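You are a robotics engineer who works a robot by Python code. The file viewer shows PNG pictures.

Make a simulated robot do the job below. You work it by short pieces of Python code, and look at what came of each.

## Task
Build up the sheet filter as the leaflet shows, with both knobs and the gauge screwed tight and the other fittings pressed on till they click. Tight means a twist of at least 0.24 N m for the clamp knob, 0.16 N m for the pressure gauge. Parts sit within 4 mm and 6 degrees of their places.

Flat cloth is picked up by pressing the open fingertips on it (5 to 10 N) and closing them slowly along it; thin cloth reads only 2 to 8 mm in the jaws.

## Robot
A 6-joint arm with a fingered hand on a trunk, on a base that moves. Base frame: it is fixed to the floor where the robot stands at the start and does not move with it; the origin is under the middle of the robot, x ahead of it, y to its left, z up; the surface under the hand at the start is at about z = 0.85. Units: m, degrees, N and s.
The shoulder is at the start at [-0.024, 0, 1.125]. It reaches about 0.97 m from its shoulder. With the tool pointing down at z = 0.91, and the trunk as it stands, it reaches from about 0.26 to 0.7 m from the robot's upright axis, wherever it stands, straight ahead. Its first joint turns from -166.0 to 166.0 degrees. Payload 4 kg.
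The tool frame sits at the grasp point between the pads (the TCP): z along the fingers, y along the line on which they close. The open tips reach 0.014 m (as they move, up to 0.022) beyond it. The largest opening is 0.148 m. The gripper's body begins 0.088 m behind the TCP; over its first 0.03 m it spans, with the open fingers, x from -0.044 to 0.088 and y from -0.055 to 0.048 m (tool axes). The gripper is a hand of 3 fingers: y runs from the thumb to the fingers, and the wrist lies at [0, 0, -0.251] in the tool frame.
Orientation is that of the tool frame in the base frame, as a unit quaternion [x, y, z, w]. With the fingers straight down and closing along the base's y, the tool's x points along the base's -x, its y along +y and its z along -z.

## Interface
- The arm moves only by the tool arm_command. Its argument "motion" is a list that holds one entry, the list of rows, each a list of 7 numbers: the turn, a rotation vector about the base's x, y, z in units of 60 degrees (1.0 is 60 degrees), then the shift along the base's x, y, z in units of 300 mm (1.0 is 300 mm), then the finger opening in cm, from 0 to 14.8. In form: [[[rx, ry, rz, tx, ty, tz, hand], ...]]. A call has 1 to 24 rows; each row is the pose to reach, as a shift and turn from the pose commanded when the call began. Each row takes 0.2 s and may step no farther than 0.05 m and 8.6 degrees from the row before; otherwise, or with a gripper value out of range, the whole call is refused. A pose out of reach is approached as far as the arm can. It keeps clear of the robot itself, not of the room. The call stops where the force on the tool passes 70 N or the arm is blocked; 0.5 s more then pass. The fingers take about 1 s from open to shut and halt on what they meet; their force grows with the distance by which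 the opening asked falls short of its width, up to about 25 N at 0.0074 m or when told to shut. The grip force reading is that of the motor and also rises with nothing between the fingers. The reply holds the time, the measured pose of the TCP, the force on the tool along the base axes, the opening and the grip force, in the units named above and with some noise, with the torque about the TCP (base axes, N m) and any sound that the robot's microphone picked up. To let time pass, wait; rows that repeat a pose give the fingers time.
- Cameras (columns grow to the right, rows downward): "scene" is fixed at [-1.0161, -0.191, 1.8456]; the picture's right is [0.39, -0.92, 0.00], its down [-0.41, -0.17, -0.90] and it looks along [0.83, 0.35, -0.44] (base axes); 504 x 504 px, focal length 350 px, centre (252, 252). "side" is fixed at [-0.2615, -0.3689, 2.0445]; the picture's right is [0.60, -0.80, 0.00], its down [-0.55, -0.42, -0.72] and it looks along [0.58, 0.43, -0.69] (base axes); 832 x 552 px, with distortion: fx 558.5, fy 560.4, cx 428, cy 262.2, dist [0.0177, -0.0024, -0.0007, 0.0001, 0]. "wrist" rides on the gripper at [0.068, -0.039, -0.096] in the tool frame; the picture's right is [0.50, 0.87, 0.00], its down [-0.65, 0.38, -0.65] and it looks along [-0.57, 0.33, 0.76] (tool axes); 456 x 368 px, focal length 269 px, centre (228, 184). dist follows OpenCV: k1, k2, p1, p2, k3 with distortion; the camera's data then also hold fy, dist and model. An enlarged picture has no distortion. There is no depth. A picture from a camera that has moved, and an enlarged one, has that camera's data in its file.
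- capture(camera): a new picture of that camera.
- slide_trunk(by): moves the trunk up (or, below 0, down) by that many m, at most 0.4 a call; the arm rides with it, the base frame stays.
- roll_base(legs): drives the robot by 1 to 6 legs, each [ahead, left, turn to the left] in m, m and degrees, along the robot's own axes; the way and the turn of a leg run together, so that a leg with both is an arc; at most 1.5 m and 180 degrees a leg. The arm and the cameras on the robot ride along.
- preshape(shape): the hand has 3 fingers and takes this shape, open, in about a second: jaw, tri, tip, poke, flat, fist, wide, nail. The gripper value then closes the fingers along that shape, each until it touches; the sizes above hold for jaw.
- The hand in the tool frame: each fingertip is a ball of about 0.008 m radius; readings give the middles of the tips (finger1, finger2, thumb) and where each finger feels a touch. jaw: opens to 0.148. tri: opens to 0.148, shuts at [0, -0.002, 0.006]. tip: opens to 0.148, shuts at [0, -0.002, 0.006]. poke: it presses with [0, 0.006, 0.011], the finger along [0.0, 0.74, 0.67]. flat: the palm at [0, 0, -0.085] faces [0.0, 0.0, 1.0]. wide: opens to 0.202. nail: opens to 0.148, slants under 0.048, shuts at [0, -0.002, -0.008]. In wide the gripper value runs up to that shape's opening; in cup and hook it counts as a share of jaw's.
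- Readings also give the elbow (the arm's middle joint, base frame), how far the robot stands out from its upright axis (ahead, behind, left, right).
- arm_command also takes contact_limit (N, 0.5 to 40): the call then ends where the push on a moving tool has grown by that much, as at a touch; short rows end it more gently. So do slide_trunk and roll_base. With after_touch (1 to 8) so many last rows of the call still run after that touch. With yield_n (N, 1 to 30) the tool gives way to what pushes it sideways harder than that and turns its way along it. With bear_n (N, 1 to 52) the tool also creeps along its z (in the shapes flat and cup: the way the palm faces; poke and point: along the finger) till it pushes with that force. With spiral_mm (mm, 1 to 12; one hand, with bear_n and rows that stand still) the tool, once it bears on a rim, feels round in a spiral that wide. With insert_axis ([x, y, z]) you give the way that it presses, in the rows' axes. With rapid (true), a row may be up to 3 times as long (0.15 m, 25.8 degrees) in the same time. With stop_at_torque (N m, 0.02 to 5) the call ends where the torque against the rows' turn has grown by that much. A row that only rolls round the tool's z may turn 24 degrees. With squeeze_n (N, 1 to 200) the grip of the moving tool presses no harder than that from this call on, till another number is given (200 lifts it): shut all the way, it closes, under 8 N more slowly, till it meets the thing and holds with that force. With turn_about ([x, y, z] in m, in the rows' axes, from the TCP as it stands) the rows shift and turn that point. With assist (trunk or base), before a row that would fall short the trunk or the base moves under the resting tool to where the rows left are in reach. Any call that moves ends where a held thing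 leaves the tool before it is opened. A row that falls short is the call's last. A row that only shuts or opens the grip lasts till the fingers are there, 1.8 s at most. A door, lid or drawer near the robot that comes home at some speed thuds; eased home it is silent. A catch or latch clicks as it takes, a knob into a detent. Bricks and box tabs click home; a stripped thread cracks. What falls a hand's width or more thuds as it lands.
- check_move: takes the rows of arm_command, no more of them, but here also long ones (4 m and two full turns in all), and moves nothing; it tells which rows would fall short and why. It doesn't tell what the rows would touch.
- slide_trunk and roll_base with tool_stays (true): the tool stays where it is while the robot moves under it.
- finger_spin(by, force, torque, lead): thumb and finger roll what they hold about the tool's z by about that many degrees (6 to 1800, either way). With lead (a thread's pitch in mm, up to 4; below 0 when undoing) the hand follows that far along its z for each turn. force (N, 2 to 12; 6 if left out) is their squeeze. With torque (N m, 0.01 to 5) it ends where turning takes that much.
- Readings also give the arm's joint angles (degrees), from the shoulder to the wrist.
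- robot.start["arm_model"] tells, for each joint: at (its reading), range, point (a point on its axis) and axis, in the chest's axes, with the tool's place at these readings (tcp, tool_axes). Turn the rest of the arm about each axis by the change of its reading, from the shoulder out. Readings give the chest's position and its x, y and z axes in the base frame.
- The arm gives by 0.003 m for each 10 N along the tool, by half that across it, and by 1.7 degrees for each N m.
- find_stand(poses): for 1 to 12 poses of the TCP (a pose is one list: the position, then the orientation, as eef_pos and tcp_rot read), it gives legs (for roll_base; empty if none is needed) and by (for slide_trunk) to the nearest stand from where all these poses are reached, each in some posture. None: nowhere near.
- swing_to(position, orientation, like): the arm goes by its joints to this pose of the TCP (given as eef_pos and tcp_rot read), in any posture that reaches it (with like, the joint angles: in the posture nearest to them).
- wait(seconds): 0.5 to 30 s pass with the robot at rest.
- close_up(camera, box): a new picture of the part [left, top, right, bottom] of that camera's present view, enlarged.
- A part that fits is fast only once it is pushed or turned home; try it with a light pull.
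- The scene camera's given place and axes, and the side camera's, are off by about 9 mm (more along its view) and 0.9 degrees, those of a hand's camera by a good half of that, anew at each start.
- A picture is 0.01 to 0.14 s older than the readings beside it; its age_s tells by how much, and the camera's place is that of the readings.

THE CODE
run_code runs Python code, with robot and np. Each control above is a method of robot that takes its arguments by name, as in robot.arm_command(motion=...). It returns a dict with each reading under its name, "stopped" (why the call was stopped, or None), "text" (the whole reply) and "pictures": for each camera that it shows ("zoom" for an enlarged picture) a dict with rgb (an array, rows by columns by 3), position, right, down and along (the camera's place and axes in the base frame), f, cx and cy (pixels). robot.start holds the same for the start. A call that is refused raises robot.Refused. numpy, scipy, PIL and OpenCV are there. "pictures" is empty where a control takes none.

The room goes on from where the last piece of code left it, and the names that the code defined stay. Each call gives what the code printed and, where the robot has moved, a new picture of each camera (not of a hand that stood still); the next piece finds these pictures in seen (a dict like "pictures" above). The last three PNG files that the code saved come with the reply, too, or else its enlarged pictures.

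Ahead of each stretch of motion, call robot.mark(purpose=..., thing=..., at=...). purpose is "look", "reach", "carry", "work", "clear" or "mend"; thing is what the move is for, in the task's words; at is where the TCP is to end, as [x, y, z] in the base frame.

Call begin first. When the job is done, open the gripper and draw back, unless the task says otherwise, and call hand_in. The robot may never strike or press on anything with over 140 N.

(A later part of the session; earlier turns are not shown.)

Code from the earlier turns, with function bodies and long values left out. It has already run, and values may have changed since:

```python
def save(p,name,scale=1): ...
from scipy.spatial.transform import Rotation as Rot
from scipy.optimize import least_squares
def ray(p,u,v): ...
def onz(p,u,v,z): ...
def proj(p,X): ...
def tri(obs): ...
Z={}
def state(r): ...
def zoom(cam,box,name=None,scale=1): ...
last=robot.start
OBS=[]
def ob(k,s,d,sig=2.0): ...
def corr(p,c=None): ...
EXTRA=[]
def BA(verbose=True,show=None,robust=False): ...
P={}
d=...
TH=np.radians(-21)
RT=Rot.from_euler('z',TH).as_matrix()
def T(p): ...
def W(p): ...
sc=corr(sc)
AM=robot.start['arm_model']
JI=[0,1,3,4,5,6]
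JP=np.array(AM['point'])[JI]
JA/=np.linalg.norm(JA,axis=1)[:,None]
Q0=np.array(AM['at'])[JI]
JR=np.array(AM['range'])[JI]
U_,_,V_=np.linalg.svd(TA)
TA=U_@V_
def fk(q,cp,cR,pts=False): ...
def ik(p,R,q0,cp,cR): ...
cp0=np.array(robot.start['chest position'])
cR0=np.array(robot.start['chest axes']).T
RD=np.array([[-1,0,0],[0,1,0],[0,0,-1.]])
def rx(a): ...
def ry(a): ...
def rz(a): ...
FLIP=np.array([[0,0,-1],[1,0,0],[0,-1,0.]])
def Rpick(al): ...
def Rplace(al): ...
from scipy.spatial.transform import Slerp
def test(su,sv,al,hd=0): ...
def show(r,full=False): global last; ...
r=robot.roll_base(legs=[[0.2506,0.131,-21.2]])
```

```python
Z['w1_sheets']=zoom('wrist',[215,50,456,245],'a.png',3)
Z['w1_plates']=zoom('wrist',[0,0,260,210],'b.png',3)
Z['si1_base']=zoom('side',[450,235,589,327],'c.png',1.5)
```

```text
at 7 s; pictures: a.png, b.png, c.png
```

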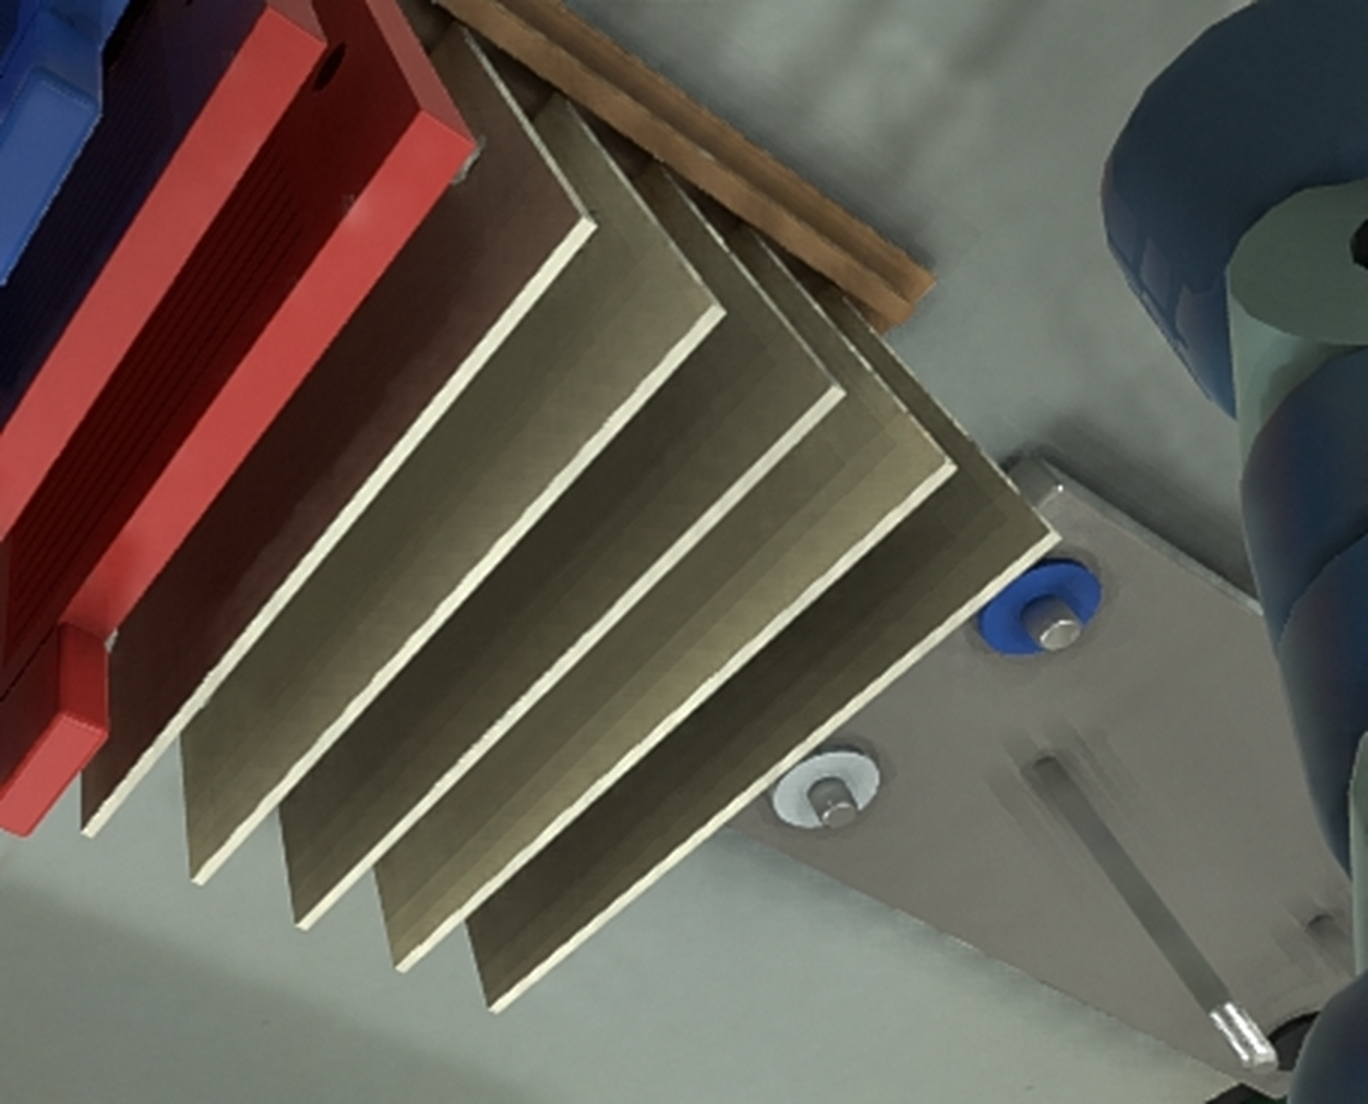

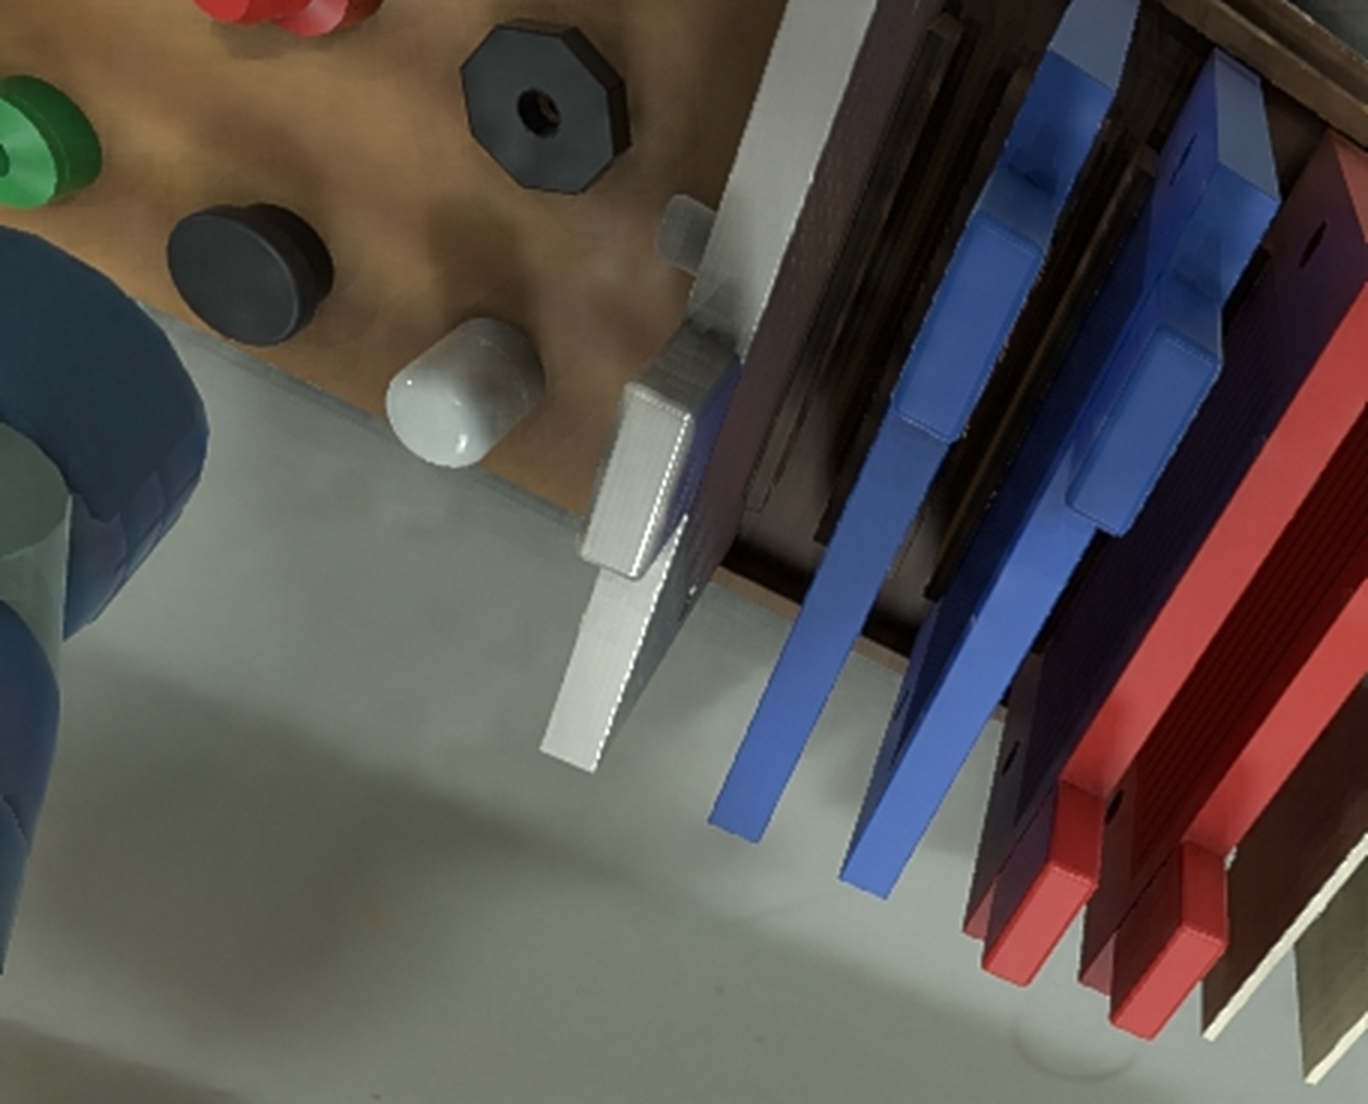

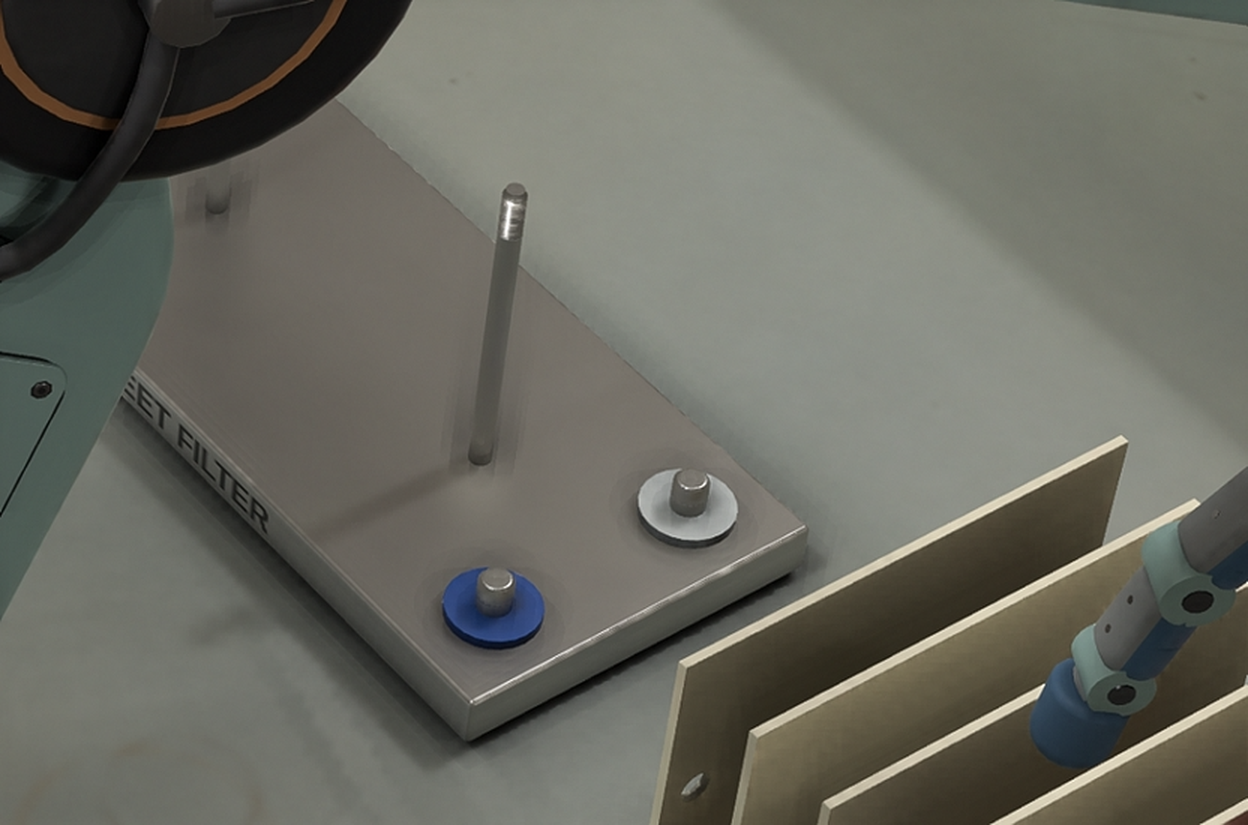

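```python
ob('w1_sheets',3,dict(S5n=(590,222),S4n=(719,309),S3n=(840,389),S2n=(952,465),S1n=(1056,536),S5f=(87,834),S4f=(197,882),S3f=(301,927),S2f=(401,970),S1f=(493,1011),R1np=(477,144),R1nm=(420,107),R2np=(327,44),sblue=(1059,633),swhite=(838,814),footR=(1046,768),rodR=(1262,1056),bFR=(1060,488)),2.5)
ob('w1_plates',3,dict(Hfm=(540,749),Hfp=(594,772),B2fm=(708,821),B2fp=(758,843),B1fm=(838,878),B1fp=(886,899),S5f=(1209,1037),S4f=(1310,1082),knob1=(538,113),black=(234,277),B2nm=(1049,48),B2np=(1116,91),B1nm=(1217,162),B1np=(1280,202),R2h=(1313,245),B1h=(1184,158)),2.5)
ob('si1_base',1.5,dict(rodR=(515,190),footR=(480,455),footL=(217,204),sblue=(496,578),swhite=(691,478),bFR=(471,705),bBR=(806,528),S1n=(682,663),S1f=(1124,438),S2n=(753,733),S2f=(1197,501),S3n=(826,804),S1h=(694,785)),1.5)
BA(show=[])
for n in sorted(P): print(n,T(P[n]),end=' | ')
```

```text
side [ 3.0208 -5.8932  9.6985] [0.5847 0.032  0.0282] sd [2.8 3.2 3.9] [0.14 0.14 0.15]
scene [ 3.989  -4.4035 -7.6597] [-0.0913 -0.1913  1.1119] sd [4.  3.7 5.6] [0.12 0.15 0.15]
wrist [ 0.5739  0.754  13.0995] [ 0.3416  0.17   -0.1958] sd [1.8 2.1 3.1] [0.1  0.13 0.16]
sc_base rms 0.45 []
sc_fit rms 0.44 []
sc_rack rms 0.41 []
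si1_base rms 0.42 []
si_base rms 0.66 []
si_fit rms 0.36 []
si_rack rms 0.42 []
w0_base rms 0.97 [('swhite', [0.7, 2.8])]
w0_plates rms 0.42 []
w0_sheets rms 0.38 []
w1_plates rms 0.41 []
w1_sheets rms 0.60 []
B1fm [0.7858 0.0257 0.9807] | B1fp [0.7871 0.0377 0.9795] | B1h [0.6303 0.0254 0.9209] | B1nm [0.6179 0.0253 0.981 ] | B1np [0.6177 0.0368 0.9811] | B2fm [ 0.7861 -0.0051  0.9805] | B2fp [0.7875 0.0067 0.9793] | B2h [ 0.6301 -0.0056  0.9219] | B2nm [ 0.6179 -0.0052  0.9803] | B2np [0.6179 0.0059 0.9806] | Hfm [ 0.7864 -0.0416  0.9804] | Hfp [ 0.7876 -0.0304  0.9793] | Hh1 [ 0.6313 -0.042   0.9207] | Hh2 [ 0.775  -0.0415  0.9199] | Hnm [ 0.6173 -0.0421  0.9809] | Hnp [ 0.6187 -0.031   0.9797] | R1h [0.6317 0.0878 0.9193] | R1nm [0.6179 0.0874 0.9798] | R1np [0.6177 0.0988 0.9801] | R2h [0.6305 0.0564 0.9205] | R2nm [0.6169 0.0563 0.9812] | R2np [0.6178 0.0679 0.9803] | S1f [0.7864 0.2485 0.9797] | S1h [0.6301 0.247  0.9205] | S1n [0.6175 0.2479 0.9806] | S2f [0.7862 0.2175 0.9799] | S2h [0.6308 0.2162 0.9195] | S2n [0.6175 0.2169 0.9805] | S3f [0.7863 0.1863 0.9801] | S3h [0.6301 0.1847 0.9208] | S3n [0.6174 0.1857 0.9807] | S4f [0.786  0.1552 0.9803] | S4h [0.6306 0.1539 0.9202] | S4n [0.6178 0.1551 0.9802] | S5f [0.7857 0.1243 0.9804] | S5h [0.6316 0.1235 0.919 ] | S5n [0.6178 0.1242 0.9804] | bBR [0.7423 0.3238 0.8984] | bFL [0.6168 0.6431 0.8751] | bFR [0.6227 0.3367 0.875 ] | black [ 0.771  -0.1489  0.8844] | blue [ 0.7026 -0.2006  0.9081] | brdBR [ 0.8011 -0.2816  0.861 ] | brdFR [ 0.6036 -0.2821  0.861 ] | footL [0.6889 0.5645 0.8751] | footR [0.6908 0.4206 0.8751] | gauge [ 0.7037 -0.2518  0.8986] | green [ 0.7716 -0.2013  0.8903] | knob1 [ 0.7029 -0.0977  0.8797] | knob2 [ 0.6334 -0.1496  0.8797] | red [ 0.7022 -0.1499  0.9081] | rodL [0.6889 0.5645 0.992 ]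 | rodR [0.6908 0.4205 0.992 ] | sblack [0.7269 0.6209 0.889 ] | sblue [0.6524 0.365  0.889 ] | slv1 [ 0.6347 -0.0973  0.8897] | slv2 [ 0.6344 -0.2014  0.8897] | sred [0.6481 0.6198 0.889 ] | swhite [0.7323 0.366  0.8889] | white [ 0.7735 -0.0957  0.9012] |
at 7 s; pictures: none, as the robot has not moved
```

```python
from scipy.interpolate import PchipInterpolator
def cur(r=None):
    r=r or last
    return T(r['eef_pos']),RT.T@Rot.from_quat(r['tcp_rot']).as_matrix()
GAP=[14.8]
def rows_for(poses,base=None):
    p0,R0=base or cur()
    return [list(map(float,np.r_[RT@Rot.from_matrix(R@R0.T).as_rotvec(degrees=True)/60,RT@(np.array(p)-p0)/0.3,g])) for p,R,g in poses]
def plan(way,step=0.035,astep=7.5,n=None,hold=0,base=None,ease=0.6):
    # way: list of (pos,R or None,gap or None), in the bench frame; smooth path through them
    p0,R0=base or cur()
    ps=[p0];Rs=[R0];gs=[GAP[0]]
    for p,R,g in way:
        ps.append(np.array(p,float));Rs.append(Rs[-1] if R is None else R);gs.append(gs[-1] if g is None else g)
    L=[0]
    for i in range(1,len(ps)):
        L.append(L[-1]+max(np.linalg.norm(ps[i]-ps[i-1])/step,np.degrees(Rot.from_matrix(Rs[i]@Rs[i-1].T).magnitude())/astep,1e-3))
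    L=np.array(L);F=PchipInterpolator(L,np.array(ps));S=Slerp(L,Rot.from_matrix(Rs))
    N=n or max(1,int(np.ceil(L[-1]*1.15)))
    while True:
        s=np.linspace(0,1,N+1)[1:]
        a=min(0.5,2.0/N)*ease+1e-9   # trapezoid speed
        tt=np.where(s<a,s*s/(2*a),np.where(s>1-a,1-a-(1-s)**2/(2*a),s-a/2))/(1-a)
        tt=np.clip(tt*L[-1],0,L[-1]);tt[-1]=L[-1]
        out=[(F(t),S(t).as_matrix(),float(np.interp(t,L,gs))) for t in tt]
        pr=[(p0,R0,0)]+out
        if all(np.linalg.norm(b[0]-a_[0])<0.0495 and np.degrees(Rot.from_matrix(b[1]@a_[1].T).magnitude())<8.5 for a_,b in zip(pr,pr[1:])): break
        N+=1
    return out+[out[-1]]*hold
def run(poses,quiet=False,**kw):
    base=cur()
    k=int(np.ceil(len(poses)/24));m=int(np.ceil(len(poses)/k))
    for i in range(0,len(poses),m):
        ch=poses[i:i+m]
        r=robot.arm_command(motion=[rows_for(ch,base)],**kw);GAP[0]=ch[-1][2];base=ch[-1][:2]
        show(r)
        ex=[l for l in r['text'].split('\n') if not any(l.startswith(s) for s in ('t:','eef_pos','tcp_rot','wrist_force','torque:','finger_gap','gripper_force','shape','joint ang','elbow','trunk tr','robot x','stands','chest','stops so'))]
        if not quiet: print('   ',' | '.join(ex))
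        if r['stopped']: break
    return r
def go(way,step=0.035,astep=7.5,n=None,hold=0,**kw): return run(plan(way,step,astep,n,hold),**kw)
def err(p,R):
    a,b=cur();print('err mm',np.round((a-p)*1000,2),'deg',np.round(Rot.from_matrix(b@R.T).as_rotvec(degrees=True),2))
robot.mark(purpose='reach',thing='filter sheet',at=W([.702,.248,0.974]).tolist())
r=go([([.695,.21,1.09],RD,4.0),([.702,.248,1.02],RD,2.2)],hold=1)
err([.702,.248,1.02],RD)
Z['w2']=zoom('wrist',[0,0,456,368],'a.png',3)
p=zoom('scene',[325,205,409,289],'b.png',2);Z['sc2']=p
p=zoom('side',[500,235,639,327],'c.png',1.5);Z['si2']=p
```

```text
t 9.2 T [0.7016 0.2496 1.0199] F [0.4 0.5 0.4] M [-0.03 -0.01  0.01] gap 0.0215 gf 0.0 stop None
    fingertips: [[0.0102, 0.0069, 0.0044], [-0.011, 0.0055, 0.004], [-0.0005, -0.0171, 0.0049]] | joints allow a turn about the tool's z of: [250.0, -90.0]
err mm [-0.45  1.59 -0.1 ] deg [-0.25  0.07 -0.09]
at 9 s; pictures: scene, wrist, side, a.png, b.png, c.png
```

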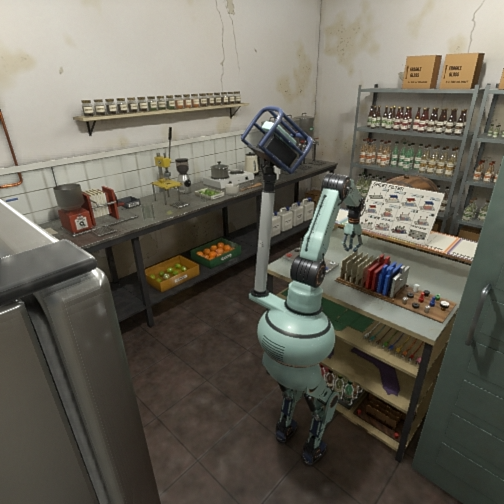

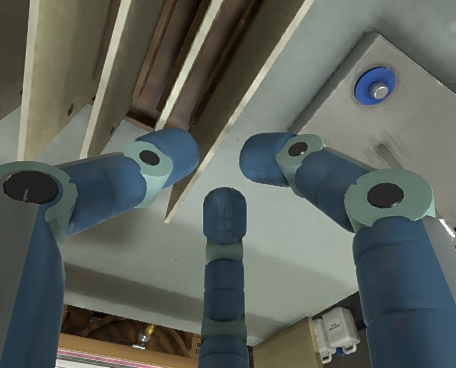

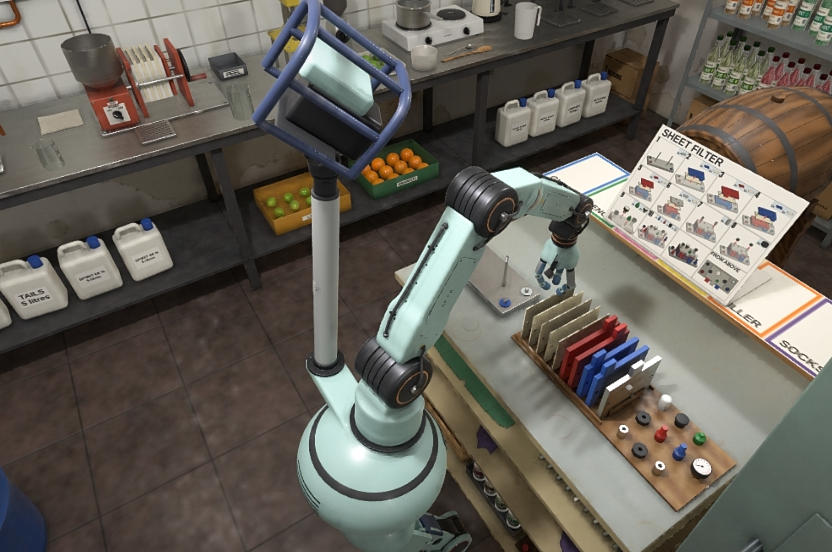

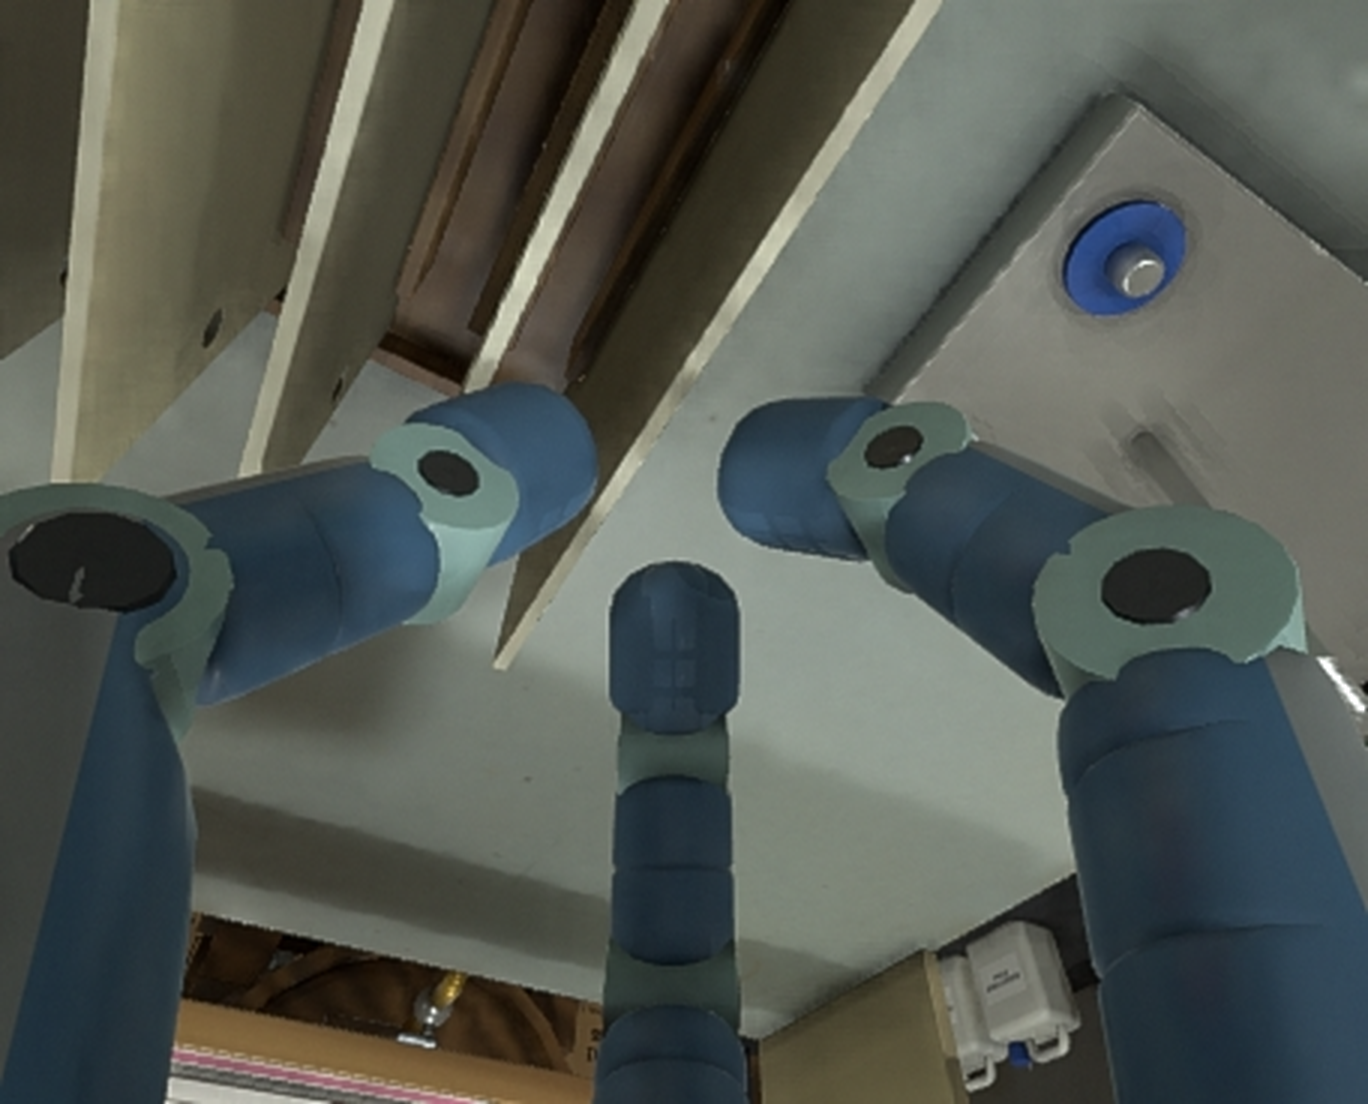

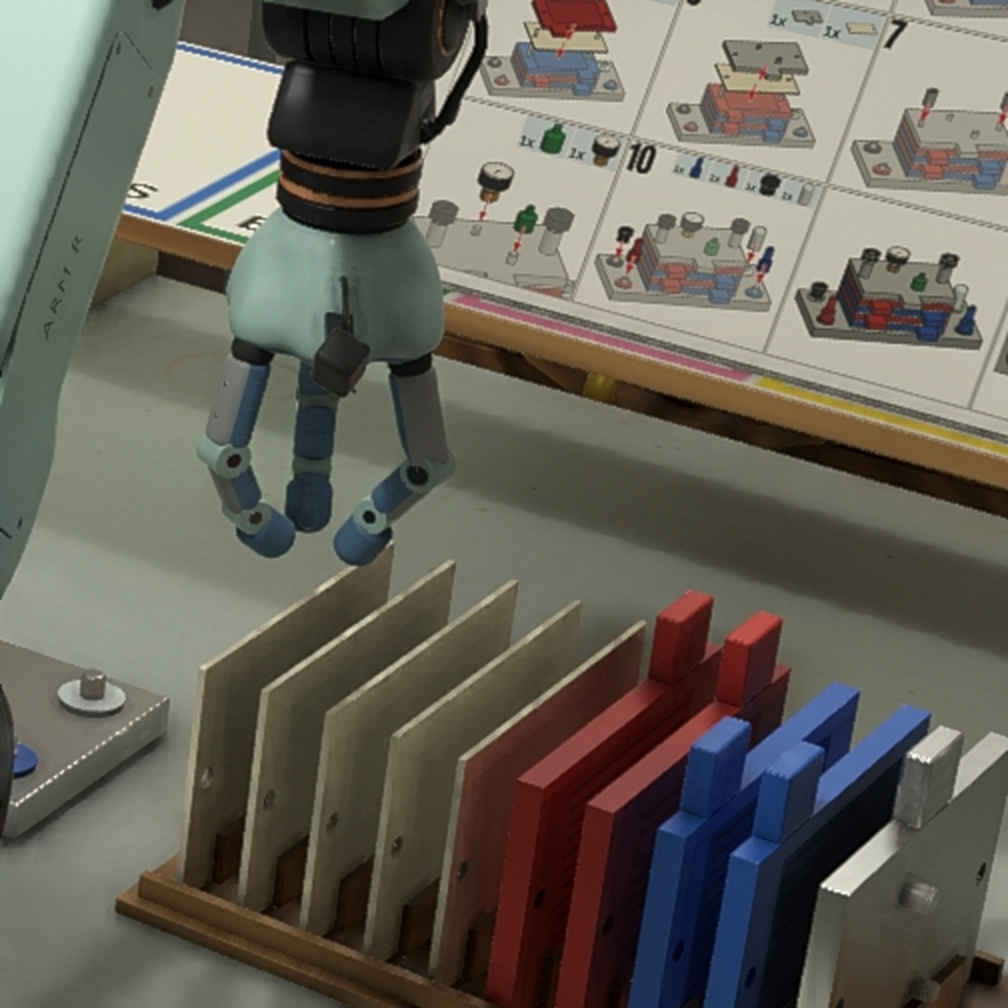

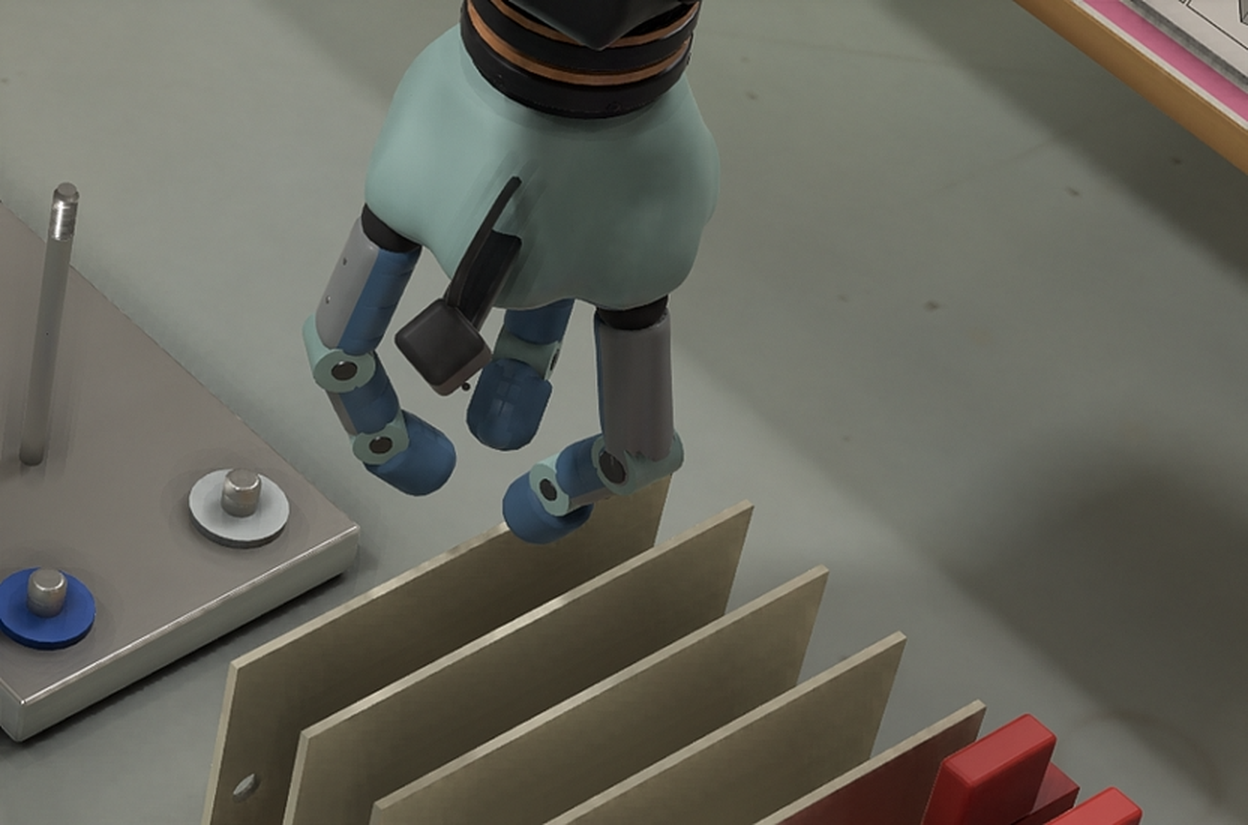

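```python
ob('w2',3,dict(t_d=(447,472),t_m=(94,561),f1_d=(893,446),f1_m=(1156,585),S1f=(502,667),sblue=(1141,277),bFR=(1140,106),footR=(1143,442)),3)
ob('sc2',2,dict(t_d=(369,517),t_m=(417,475),f1_d=(255,517),f1_m=(232,461),S1n=(203,667),S2n=(265,690),S3n=(329,712),S2f=(453,562),S3f=(515,582),S4f=(578,602),S5f=(643,623),swhite=(93,676),bBR=(167,699)),1.5)
ob('si2',1.5,dict(t_d=(548,489),t_m=(612,466),f1_d=(380,445),f1_m=(344,370),rodR=(66,190),S1n=(233,664),S2n=(304,734),S3n=(377,804),S2f=(749,503),S3f=(824,568),S4f=(903,634),S5f=(982,703),swhite=(242,478),sblue=(47,578),bBR=(357,528)),1.5)
EXTRA.append(lambda P:[(P[a][2]-P['S1n'][2])/0.0004 for a in ['S1f','S2n','S2f','S3n','S3f','S4n','S4f','S5n','S5f']]+[(P['bBR'][2]-P['bFR'][2])/0.0004])
BA(show=[])
st=Z['w2']['st']
for n in ['t_d','t_m','f1_d','f1_m']: print(n,st['R'].T@(P[n]-st['pos']))
for n in ['S1n','S1f','rodR','rodL','bFR','sblue']: print(n,T(P[n]))
for nm,oo in dict(thumb=[('w2',548,437),('sc2',352,546),('si2',531,515)],f1=[('w2',768,472),('sc2',276,536),('si2',428,468)],f2=[('w2',674,615),('sc2',308,511),('si2',505,421)]).items():
    X,e=tri([(corr(Z[k]),u/s,v/s) for (k,u,v),s in zip(oo,(3,2,1.5))]);print(nm,st['R'].T@(X-st['pos']),np.round(e,4))
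r=robot.wait(seconds=0.5);show(r,True)
```

```text
side [ 3.1205 -4.8681  7.837 ] [0.7568 0.0931 0.2013] sd [2.4 2.8 2.6] [0.1  0.09 0.08]
scene [ 1.9934 -2.38   -8.2612] [ 0.0939 -0.1023  1.2691] sd [3.3 3.4 2.9] [0.09 0.1  0.09]
wrist [-0.37    1.5619 12.4982] [ 0.1409  0.151  -0.0061] sd [1.2 2.  2.7] [0.05 0.06 0.08]
sc2 rms 0.48 []
sc_base rms 0.57 []
sc_fit rms 0.45 []
sc_rack rms 0.41 []
si1_base rms 0.41 []
si2 rms 0.40 []
si_base rms 0.68 []
si_fit rms 0.36 []
si_rack rms 0.43 []
w0_base rms 1.01 [('swhite', [0.8, 2.9])]
w0_plates rms 0.43 []
w0_sheets rms 0.45 []
w1_plates rms 0.45 []
w1_sheets rms 0.66 [('rodR', [0.2, 2.8])]
w2 rms 0.37 []
t_d [ 0.0042 -0.0333 -0.0179]
t_m [ 0.0054 -0.0538 -0.045 ]
f1_d [ 0.0283  0.0085 -0.0129]
f1_m [ 0.0411  0.0156 -0.0434]
S1n [0.6196 0.2483 0.9822]
S1f [0.7883 0.2482 0.9821]
rodR [0.6935 0.4209 0.9946]
rodL [0.6923 0.5656 0.9947]
bFR [0.625  0.3373 0.8776]
sblue [0.6547 0.3652 0.8918]
thumb [-0.0007 -0.0239  0.0022] [0.0015 0.0009 0.0012]
f1 [0.0106 0.0058 0.0024] [0.0005 0.0012 0.001 ]
f2 [-0.0189  0.0071  0.0007] [0.0002 0.0007 0.0009]
t 9.7 T [0.7015 0.2496 1.0201] F [-1.1  0.6  0.6] M [-0.01 -0.    0.02] gap 0.0211 gf 0.0 stop None
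t: 9.7
eef_pos: [0.7443, -0.0184, 1.0201]
tcp_rot: [0.183, 0.983, -0.002, -0.001]
wrist_force: [-0.8, 0.9, 0.6]
mean force: [0.14, 0.13, 0.33]
torque: [-0.01, 0.0, 0.02]
finger_gap: 0.0211
gripper_force: 0.0
shape: jaw
fingertips: [[0.0163, 0.0093, 0.0059], [-0.0159, 0.0088, 0.0061], [0.0002, -0.0183, 0.0066]]
joint angles: [-8.7, 21.1, 0.0, 96.0, -1.6, 55.4, -80.0]
elbow: [0.4437, 0.0388, 1.4372]
trunk travel left (down, up): [-0.275, 0.042]
robot x, y, heading: [0.2622, 0.0802, -20.5]
stands out: [0.546, 0.278, 0.36, 0.26]
chest position: [0.2093, 0.1013, 1.1301]
chest axes: [[0.9285, -0.3469, -0.1322], [0.35, 0.9367, 0.0], [0.1239, -0.0463, 0.9912]]
stops so far: 1
at 10 s; pictures: scene, wrist, side
```

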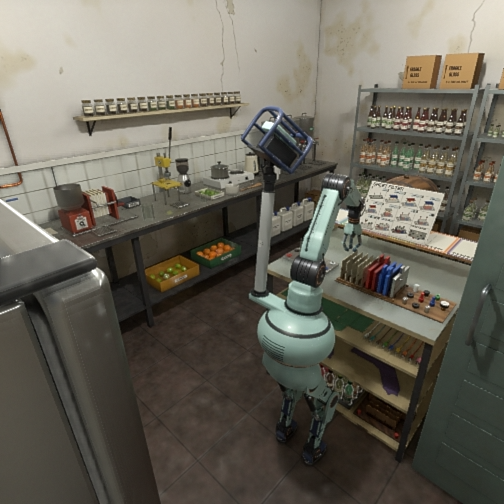

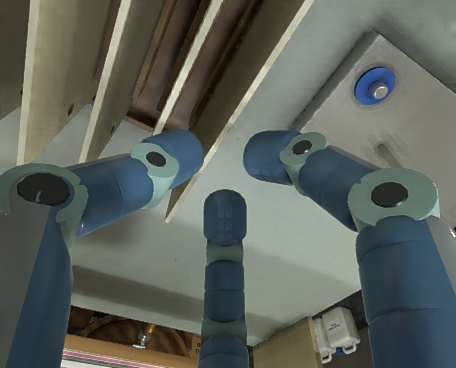

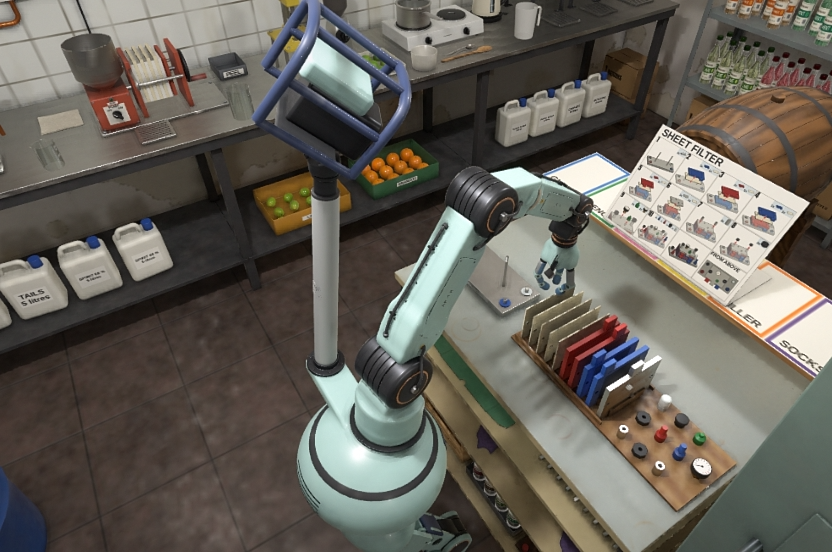

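```python
p=corr(Z['w1_plates']);s=corr(Z['si_rack']);c=corr(Z['sc_rack'])
for nm,oo in dict(B2tab_nm=[(p,974/3,208/3),(s,641/1.5,440/1.5),(c,688/2,494/2)],B2tab_fp=[(p,950/3,445/3),(s,705/1.5,401/1.5),(c,718/2,465/2)],
   Htab_fp=[(p,637/3,581/3),(s,868/1.5,411/1.5),(c,857/2,450/2)],Htab_nm=[(p,625/3,380/3),(s,824/1.5,470/1.5),(c,845/2,485/2)]).items():
    X,e=tri(oo);print(nm,T(X),np.round(e,4))
for uv in [(974,208),(1046,248),(950,445),(890,414),(1158,322),(1221,362),(1120,538),(1065,505),(625,380),(696,411),(637,581),(579,556),(1049,864),(1097,885),(1025,988),(982,968),(1187,926),(1227,944),(1148,1041),(1110,1022)]:
    print(uv,T(onz(p,uv[0]/3,uv[1]/3,1.011)))
Z['w3']=zoom('wrist',[0,0,456,368],'a.png',3)
Z['sc3']=zoom('scene',[325,205,409,289],'b.png',2)
Z['si3']=zoom('side',[500,235,639,327],'c.png',1.5)
```

```text
B2tab_nm [ 0.6334 -0.0007  1.0179] [0.0056 0.0039 0.0022]
B2tab_fp [0.6709 0.0053 1.0124] [0.0002 0.0004 0.0006]
Htab_fp [ 0.7201 -0.0315  1.0124] [0.0004 0.0002 0.0006]
Htab_nm [ 0.6855 -0.0417  1.0137] [0.0013 0.0013 0.0005]
(974, 208) [ 0.6378 -0.0057  1.011 ]
(1046, 248) [0.6373 0.0058 1.011 ]
(950, 445) [0.6715 0.0056 1.011 ]
(890, 414) [ 0.6718 -0.0047  1.011 ]
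(1158, 322) [0.6379 0.0253 1.011 ]
(1221, 362) [0.638  0.0367 1.011 ]
(1120, 538) [0.6714 0.0369 1.011 ]
(1065, 505) [0.671  0.0262 1.011 ]
(625, 380) [ 0.6881 -0.0427  1.011 ]
(696, 411) [ 0.6871 -0.0316  1.011 ]
(637, 581) [ 0.7207 -0.0314  1.011 ]
(579, 556) [ 0.7212 -0.0412  1.011 ]
(1049, 864) [0.739  0.0574 1.011 ]
(1097, 885) [0.7388 0.0682 1.011 ]
(1025, 988) [0.7715 0.0679 1.011 ]
(982, 968) [0.771  0.0575 1.011 ]
(1187, 926) [0.7388 0.0894 1.011 ]
(1227, 944) [0.7387 0.0992 1.011 ]
(1148, 1041) [0.7718 0.0986 1.011 ]
(1110, 1022) [0.771  0.0886 1.011 ]
at 10 s; pictures: a.png, b.png, c.png
```

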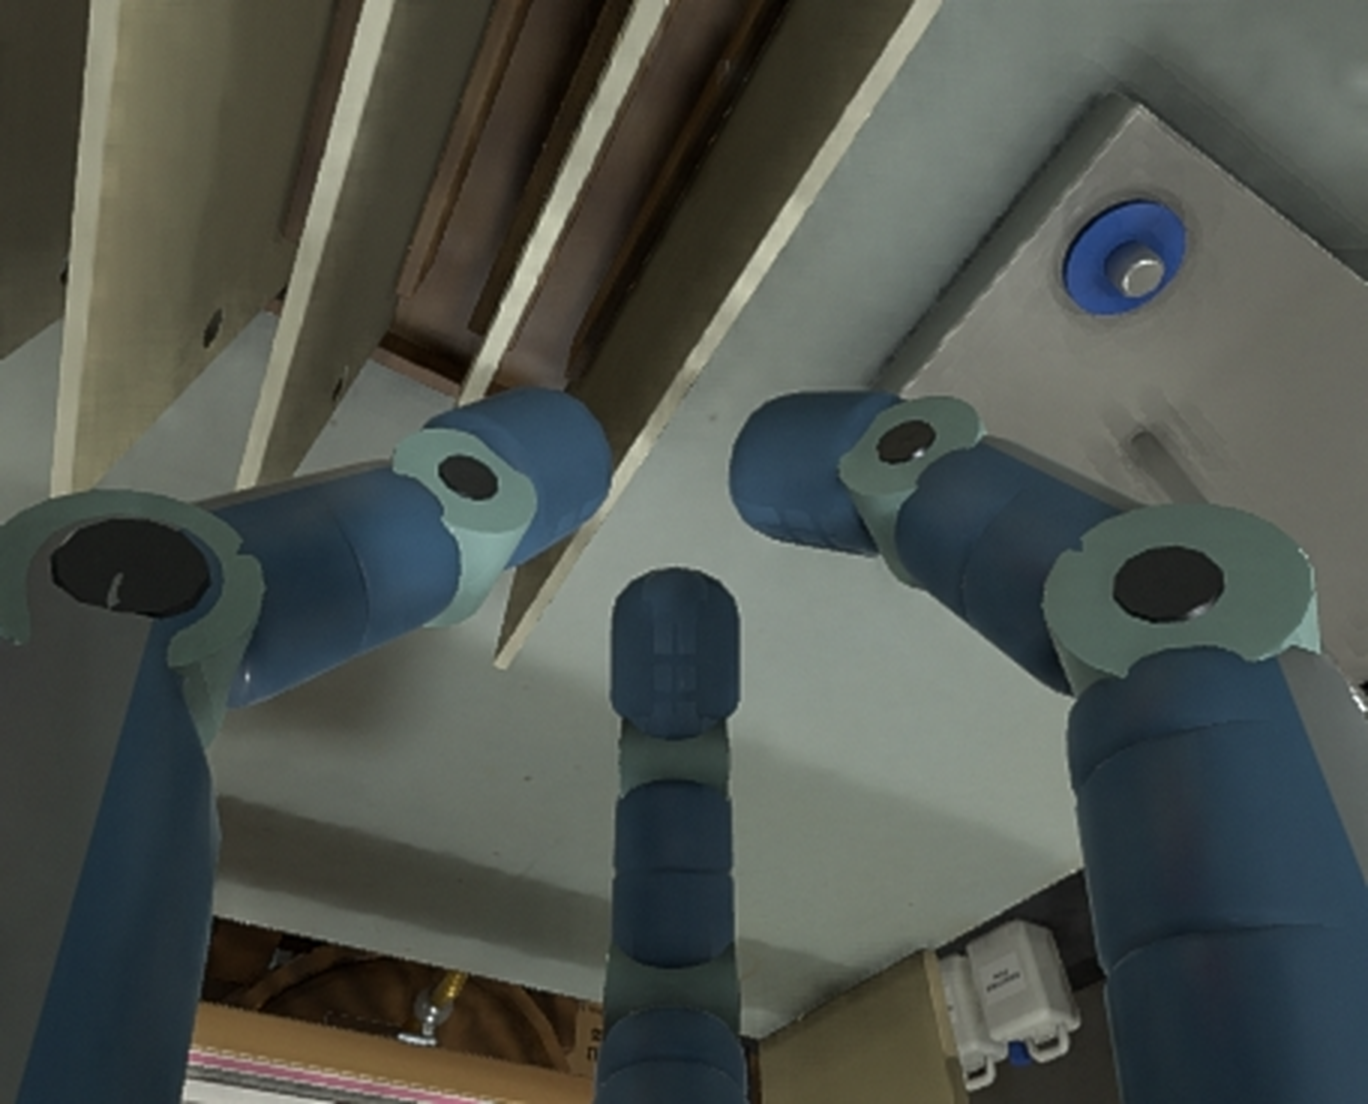

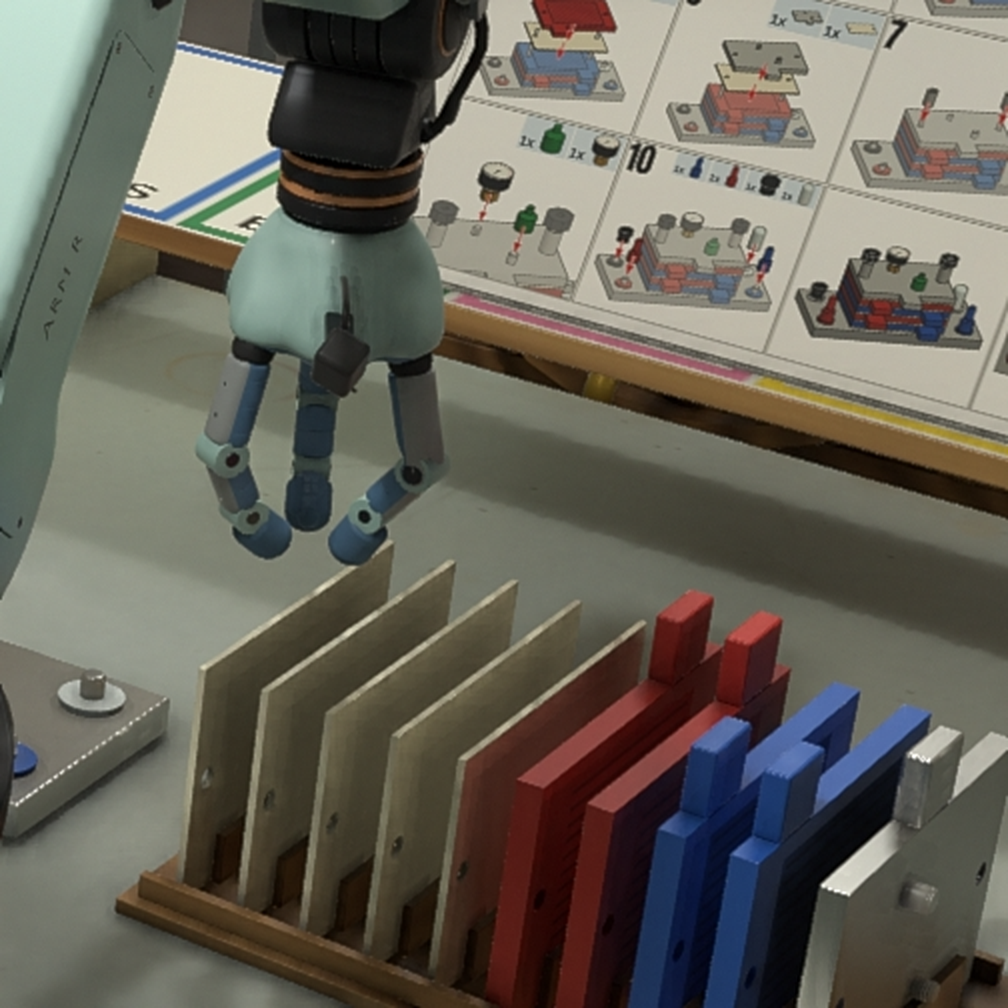

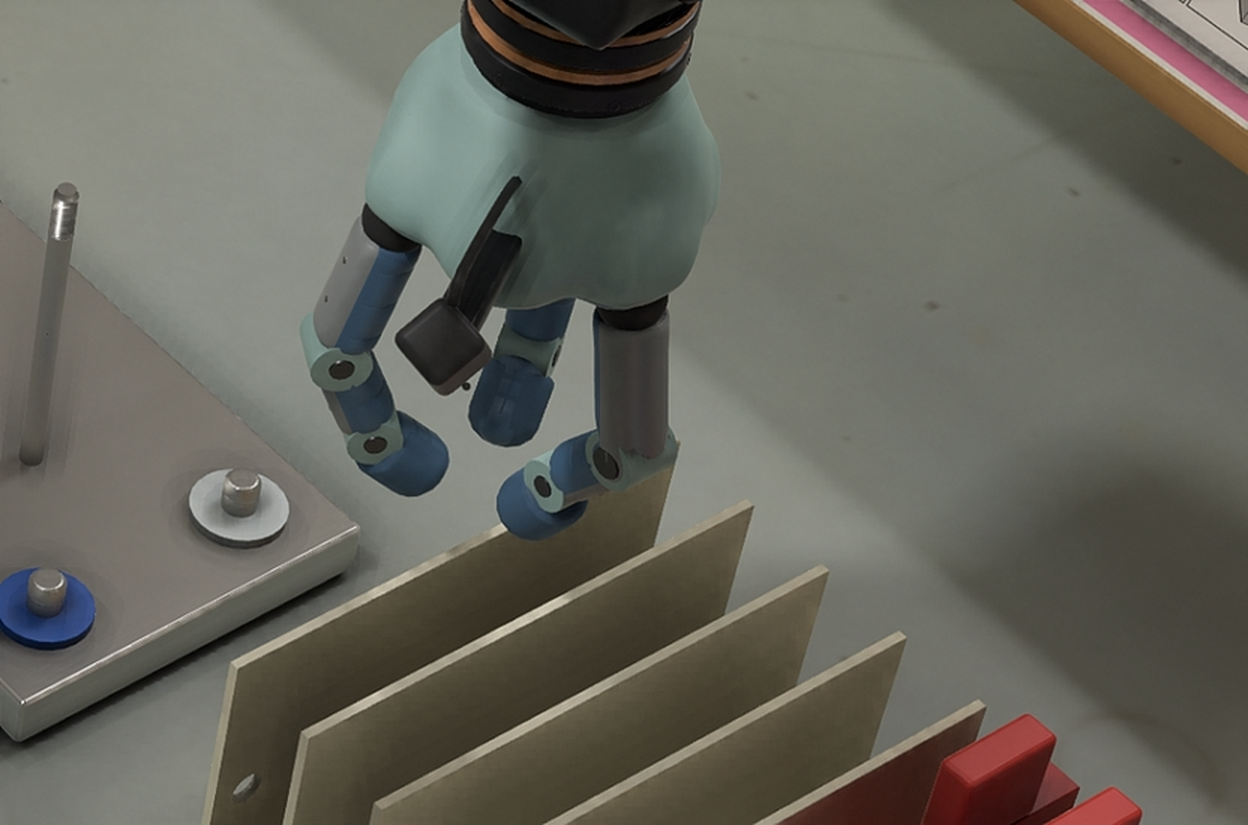

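```python
OBS[:]=[o for o in OBS if o[1] not in('t_d','t_m','f1_d','f1_m')]
ob('w3',3,dict(t_d=(467,477),t_m=(131,568),f1_d=(906,441),f1_m=(1168,583),S1f=(502,667),sblue=(1141,277),bFR=(1140,106)),3)
ob('sc3',2,dict(t_d=(365,516),t_m=(412,474),f1_d=(252,518),f1_m=(232,461)),1.5)
ob('si3',1.5,dict(t_d=(542,485),t_m=(606,462),f1_d=(375,445),f1_m=(341,370)),1.5)
ob('w3',3,dict(tipT=(548,455),tip1=(795,466),tip2=(676,628)),12)
ob('sc3',2,dict(tipT=(349,543),tip1=(270,538),tip2=(308,509)),4)
ob('si3',1.5,dict(tipT=(526,509),tip1=(419,466),tip2=(504,417)),5)
st3=Z['w3']['st'];ft=np.array(last['fingertips'])
def tl(X,st): return st['R'].T@(X-st['pos'])
mn=np.array([0.5,0.866,0]);Mi=np.eye(3)-2*np.outer(mn,mn)
EXTRA.append(lambda P:np.r_[(Mi@tl(P['t_d'],st3)-tl(P['f1_d'],st3))/0.0005,(Mi@tl(P['t_m'],st3)-tl(P['f1_m'],st3))/0.0008,
    (tl(P['tip1'],st3)-ft[0])/0.002,(tl(P['tip2'],st3)-ft[1])/0.002,(tl(P['tipT'],st3)-ft[2])/0.002])
BA(show=[])
for n in ['t_d','t_m','f1_d','f1_m','tip1','tip2','tipT']: print(n,tl(P[n],st3))
for n in ['S1n','S1f','S2n','rodR','rodL','bFR','sblue']: print(n,T(P[n]))
```

```text
side [ 1.833  -2.7425  9.3384] [0.7461 0.0591 0.1913] sd [2.1 2.5 1.6] [0.09 0.09 0.07]
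scene [ 0.3409  0.2213 -9.1889] [ 0.0638 -0.1381  1.2867] sd [3.  3.1 2.1] [0.08 0.09 0.08]
wrist [ 1.7427 -1.2816 15.8946] [ 0.1056  0.1124 -0.0688] sd [0.3 1.  1.4] [0.04 0.05 0.06]
sc2 rms 0.53 []
sc3 rms 0.78 []
sc_base rms 0.59 []
sc_fit rms 0.44 []
sc_rack rms 0.42 []
si1_base rms 0.42 []
si2 rms 0.43 []
si3 rms 0.94 []
si_base rms 0.69 []
si_fit rms 0.35 []
si_rack rms 0.45 []
w0_base rms 0.99 [('swhite', [0.8, 2.9])]
w0_plates rms 0.48 []
w0_sheets rms 0.42 []
w1_plates rms 0.50 []
w1_sheets rms 0.68 [('rodR', [0.3, 3.1])]
w2 rms 0.35 []
w3 rms 0.69 []
t_d [ 0.0049 -0.0296 -0.012 ]
t_m [ 0.0062 -0.0495 -0.0401]
f1_d [ 0.0305  0.0105 -0.01  ]
f1_m [ 0.043   0.0175 -0.0394]
tip1 [0.0148 0.0089 0.006 ]
tip2 [-0.0177  0.0092  0.0043]
tipT [-0.0008 -0.02    0.0064]
S1n [0.6188 0.2502 0.9775]
S1f [0.7878 0.2502 0.9774]
S2n [0.6185 0.219  0.9775]
rodR [0.6928 0.4233 0.9898]
rodL [0.6916 0.5683 0.9899]
bFR [0.6243 0.3396 0.8725]
sblue [0.6539 0.3674 0.8868]
at 10 s; pictures: none, as the robot has not moved
```

```python
tg=np.array([.7033,.254,.9765])
r=go([([.7033,.254,.995],RD,2.1)],step=0.015,quiet=True)
r=go([(tg,RD,2.1)],step=0.005,contact_limit=3.0)
err(tg,RD)
def grip(g,n=3,**kw):
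    r=robot.arm_command(motion=[[[0,0,0,0,0,0,g]]*n],**kw);GAP[0]=g;show(r)
    print('   ',' | '.join(l for l in r['text'].split('\n') if not any(l.startswith(s) for s in ('t:','eef_pos','tcp_rot','wrist_force','torque:','finger_gap','gripper_force','shape','joint ang','elbow','trunk tr','robot x','stands','chest','stops so'))))
    return r
if not r['stopped']: r=grip(0)
Z['w4']=zoom('wrist',[0,0,456,368],'a.png',3)
Z['sc4']=zoom('scene',[325,215,409,299],'b.png',2)
Z['si4']=zoom('side',[500,255,639,347],'c.png',1.5)
```

```text
t 10.5 T [0.7028 0.2531 0.9934] F [ 0.2 -0.6 -0.4] M [0.01 0.   0.02] gap 0.0207 gf 0.1 stop None
t 11.7 T [0.7031 0.2536 0.9771] F [-0.8  0.2  0. ] M [ 0.04 -0.    0.05] gap 0.0207 gf 0.1 stop None
    fingertips: [[0.0163, 0.0093, 0.0059], [-0.0159, 0.0088, 0.0061], [0.0003, -0.0175, 0.006]] | joints allow a turn about the tool's z of: [250.0, -90.0]
err mm [-0.19 -0.38  0.6 ] deg [ 0.02 -0.11  0.02]
t 13.2 T [0.7033 0.2535 0.9772] F [-0.2 -1.1 -0.6] M [-0.04 -0.03 -0.01] gap 0.0032 gf 24.7 stop None
    mean force: [0.0, -0.28, 0.28] | fingertips: [[0.006, 0.0052, 0.0038], [-0.0039, 0.0059, 0.0049], [-0.0002, -0.009, 0.0049]] | touch: [[0.0026, 0.002, 0.0043], [-0.0027, 0.0014, 0.0054], [-0.0003, -0.0045, 0.006]] | joints allow a turn about the tool's z of: [250.0, -90.0]
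at 13 s; pictures: scene, wrist, side, a.png, b.png, c.png
```

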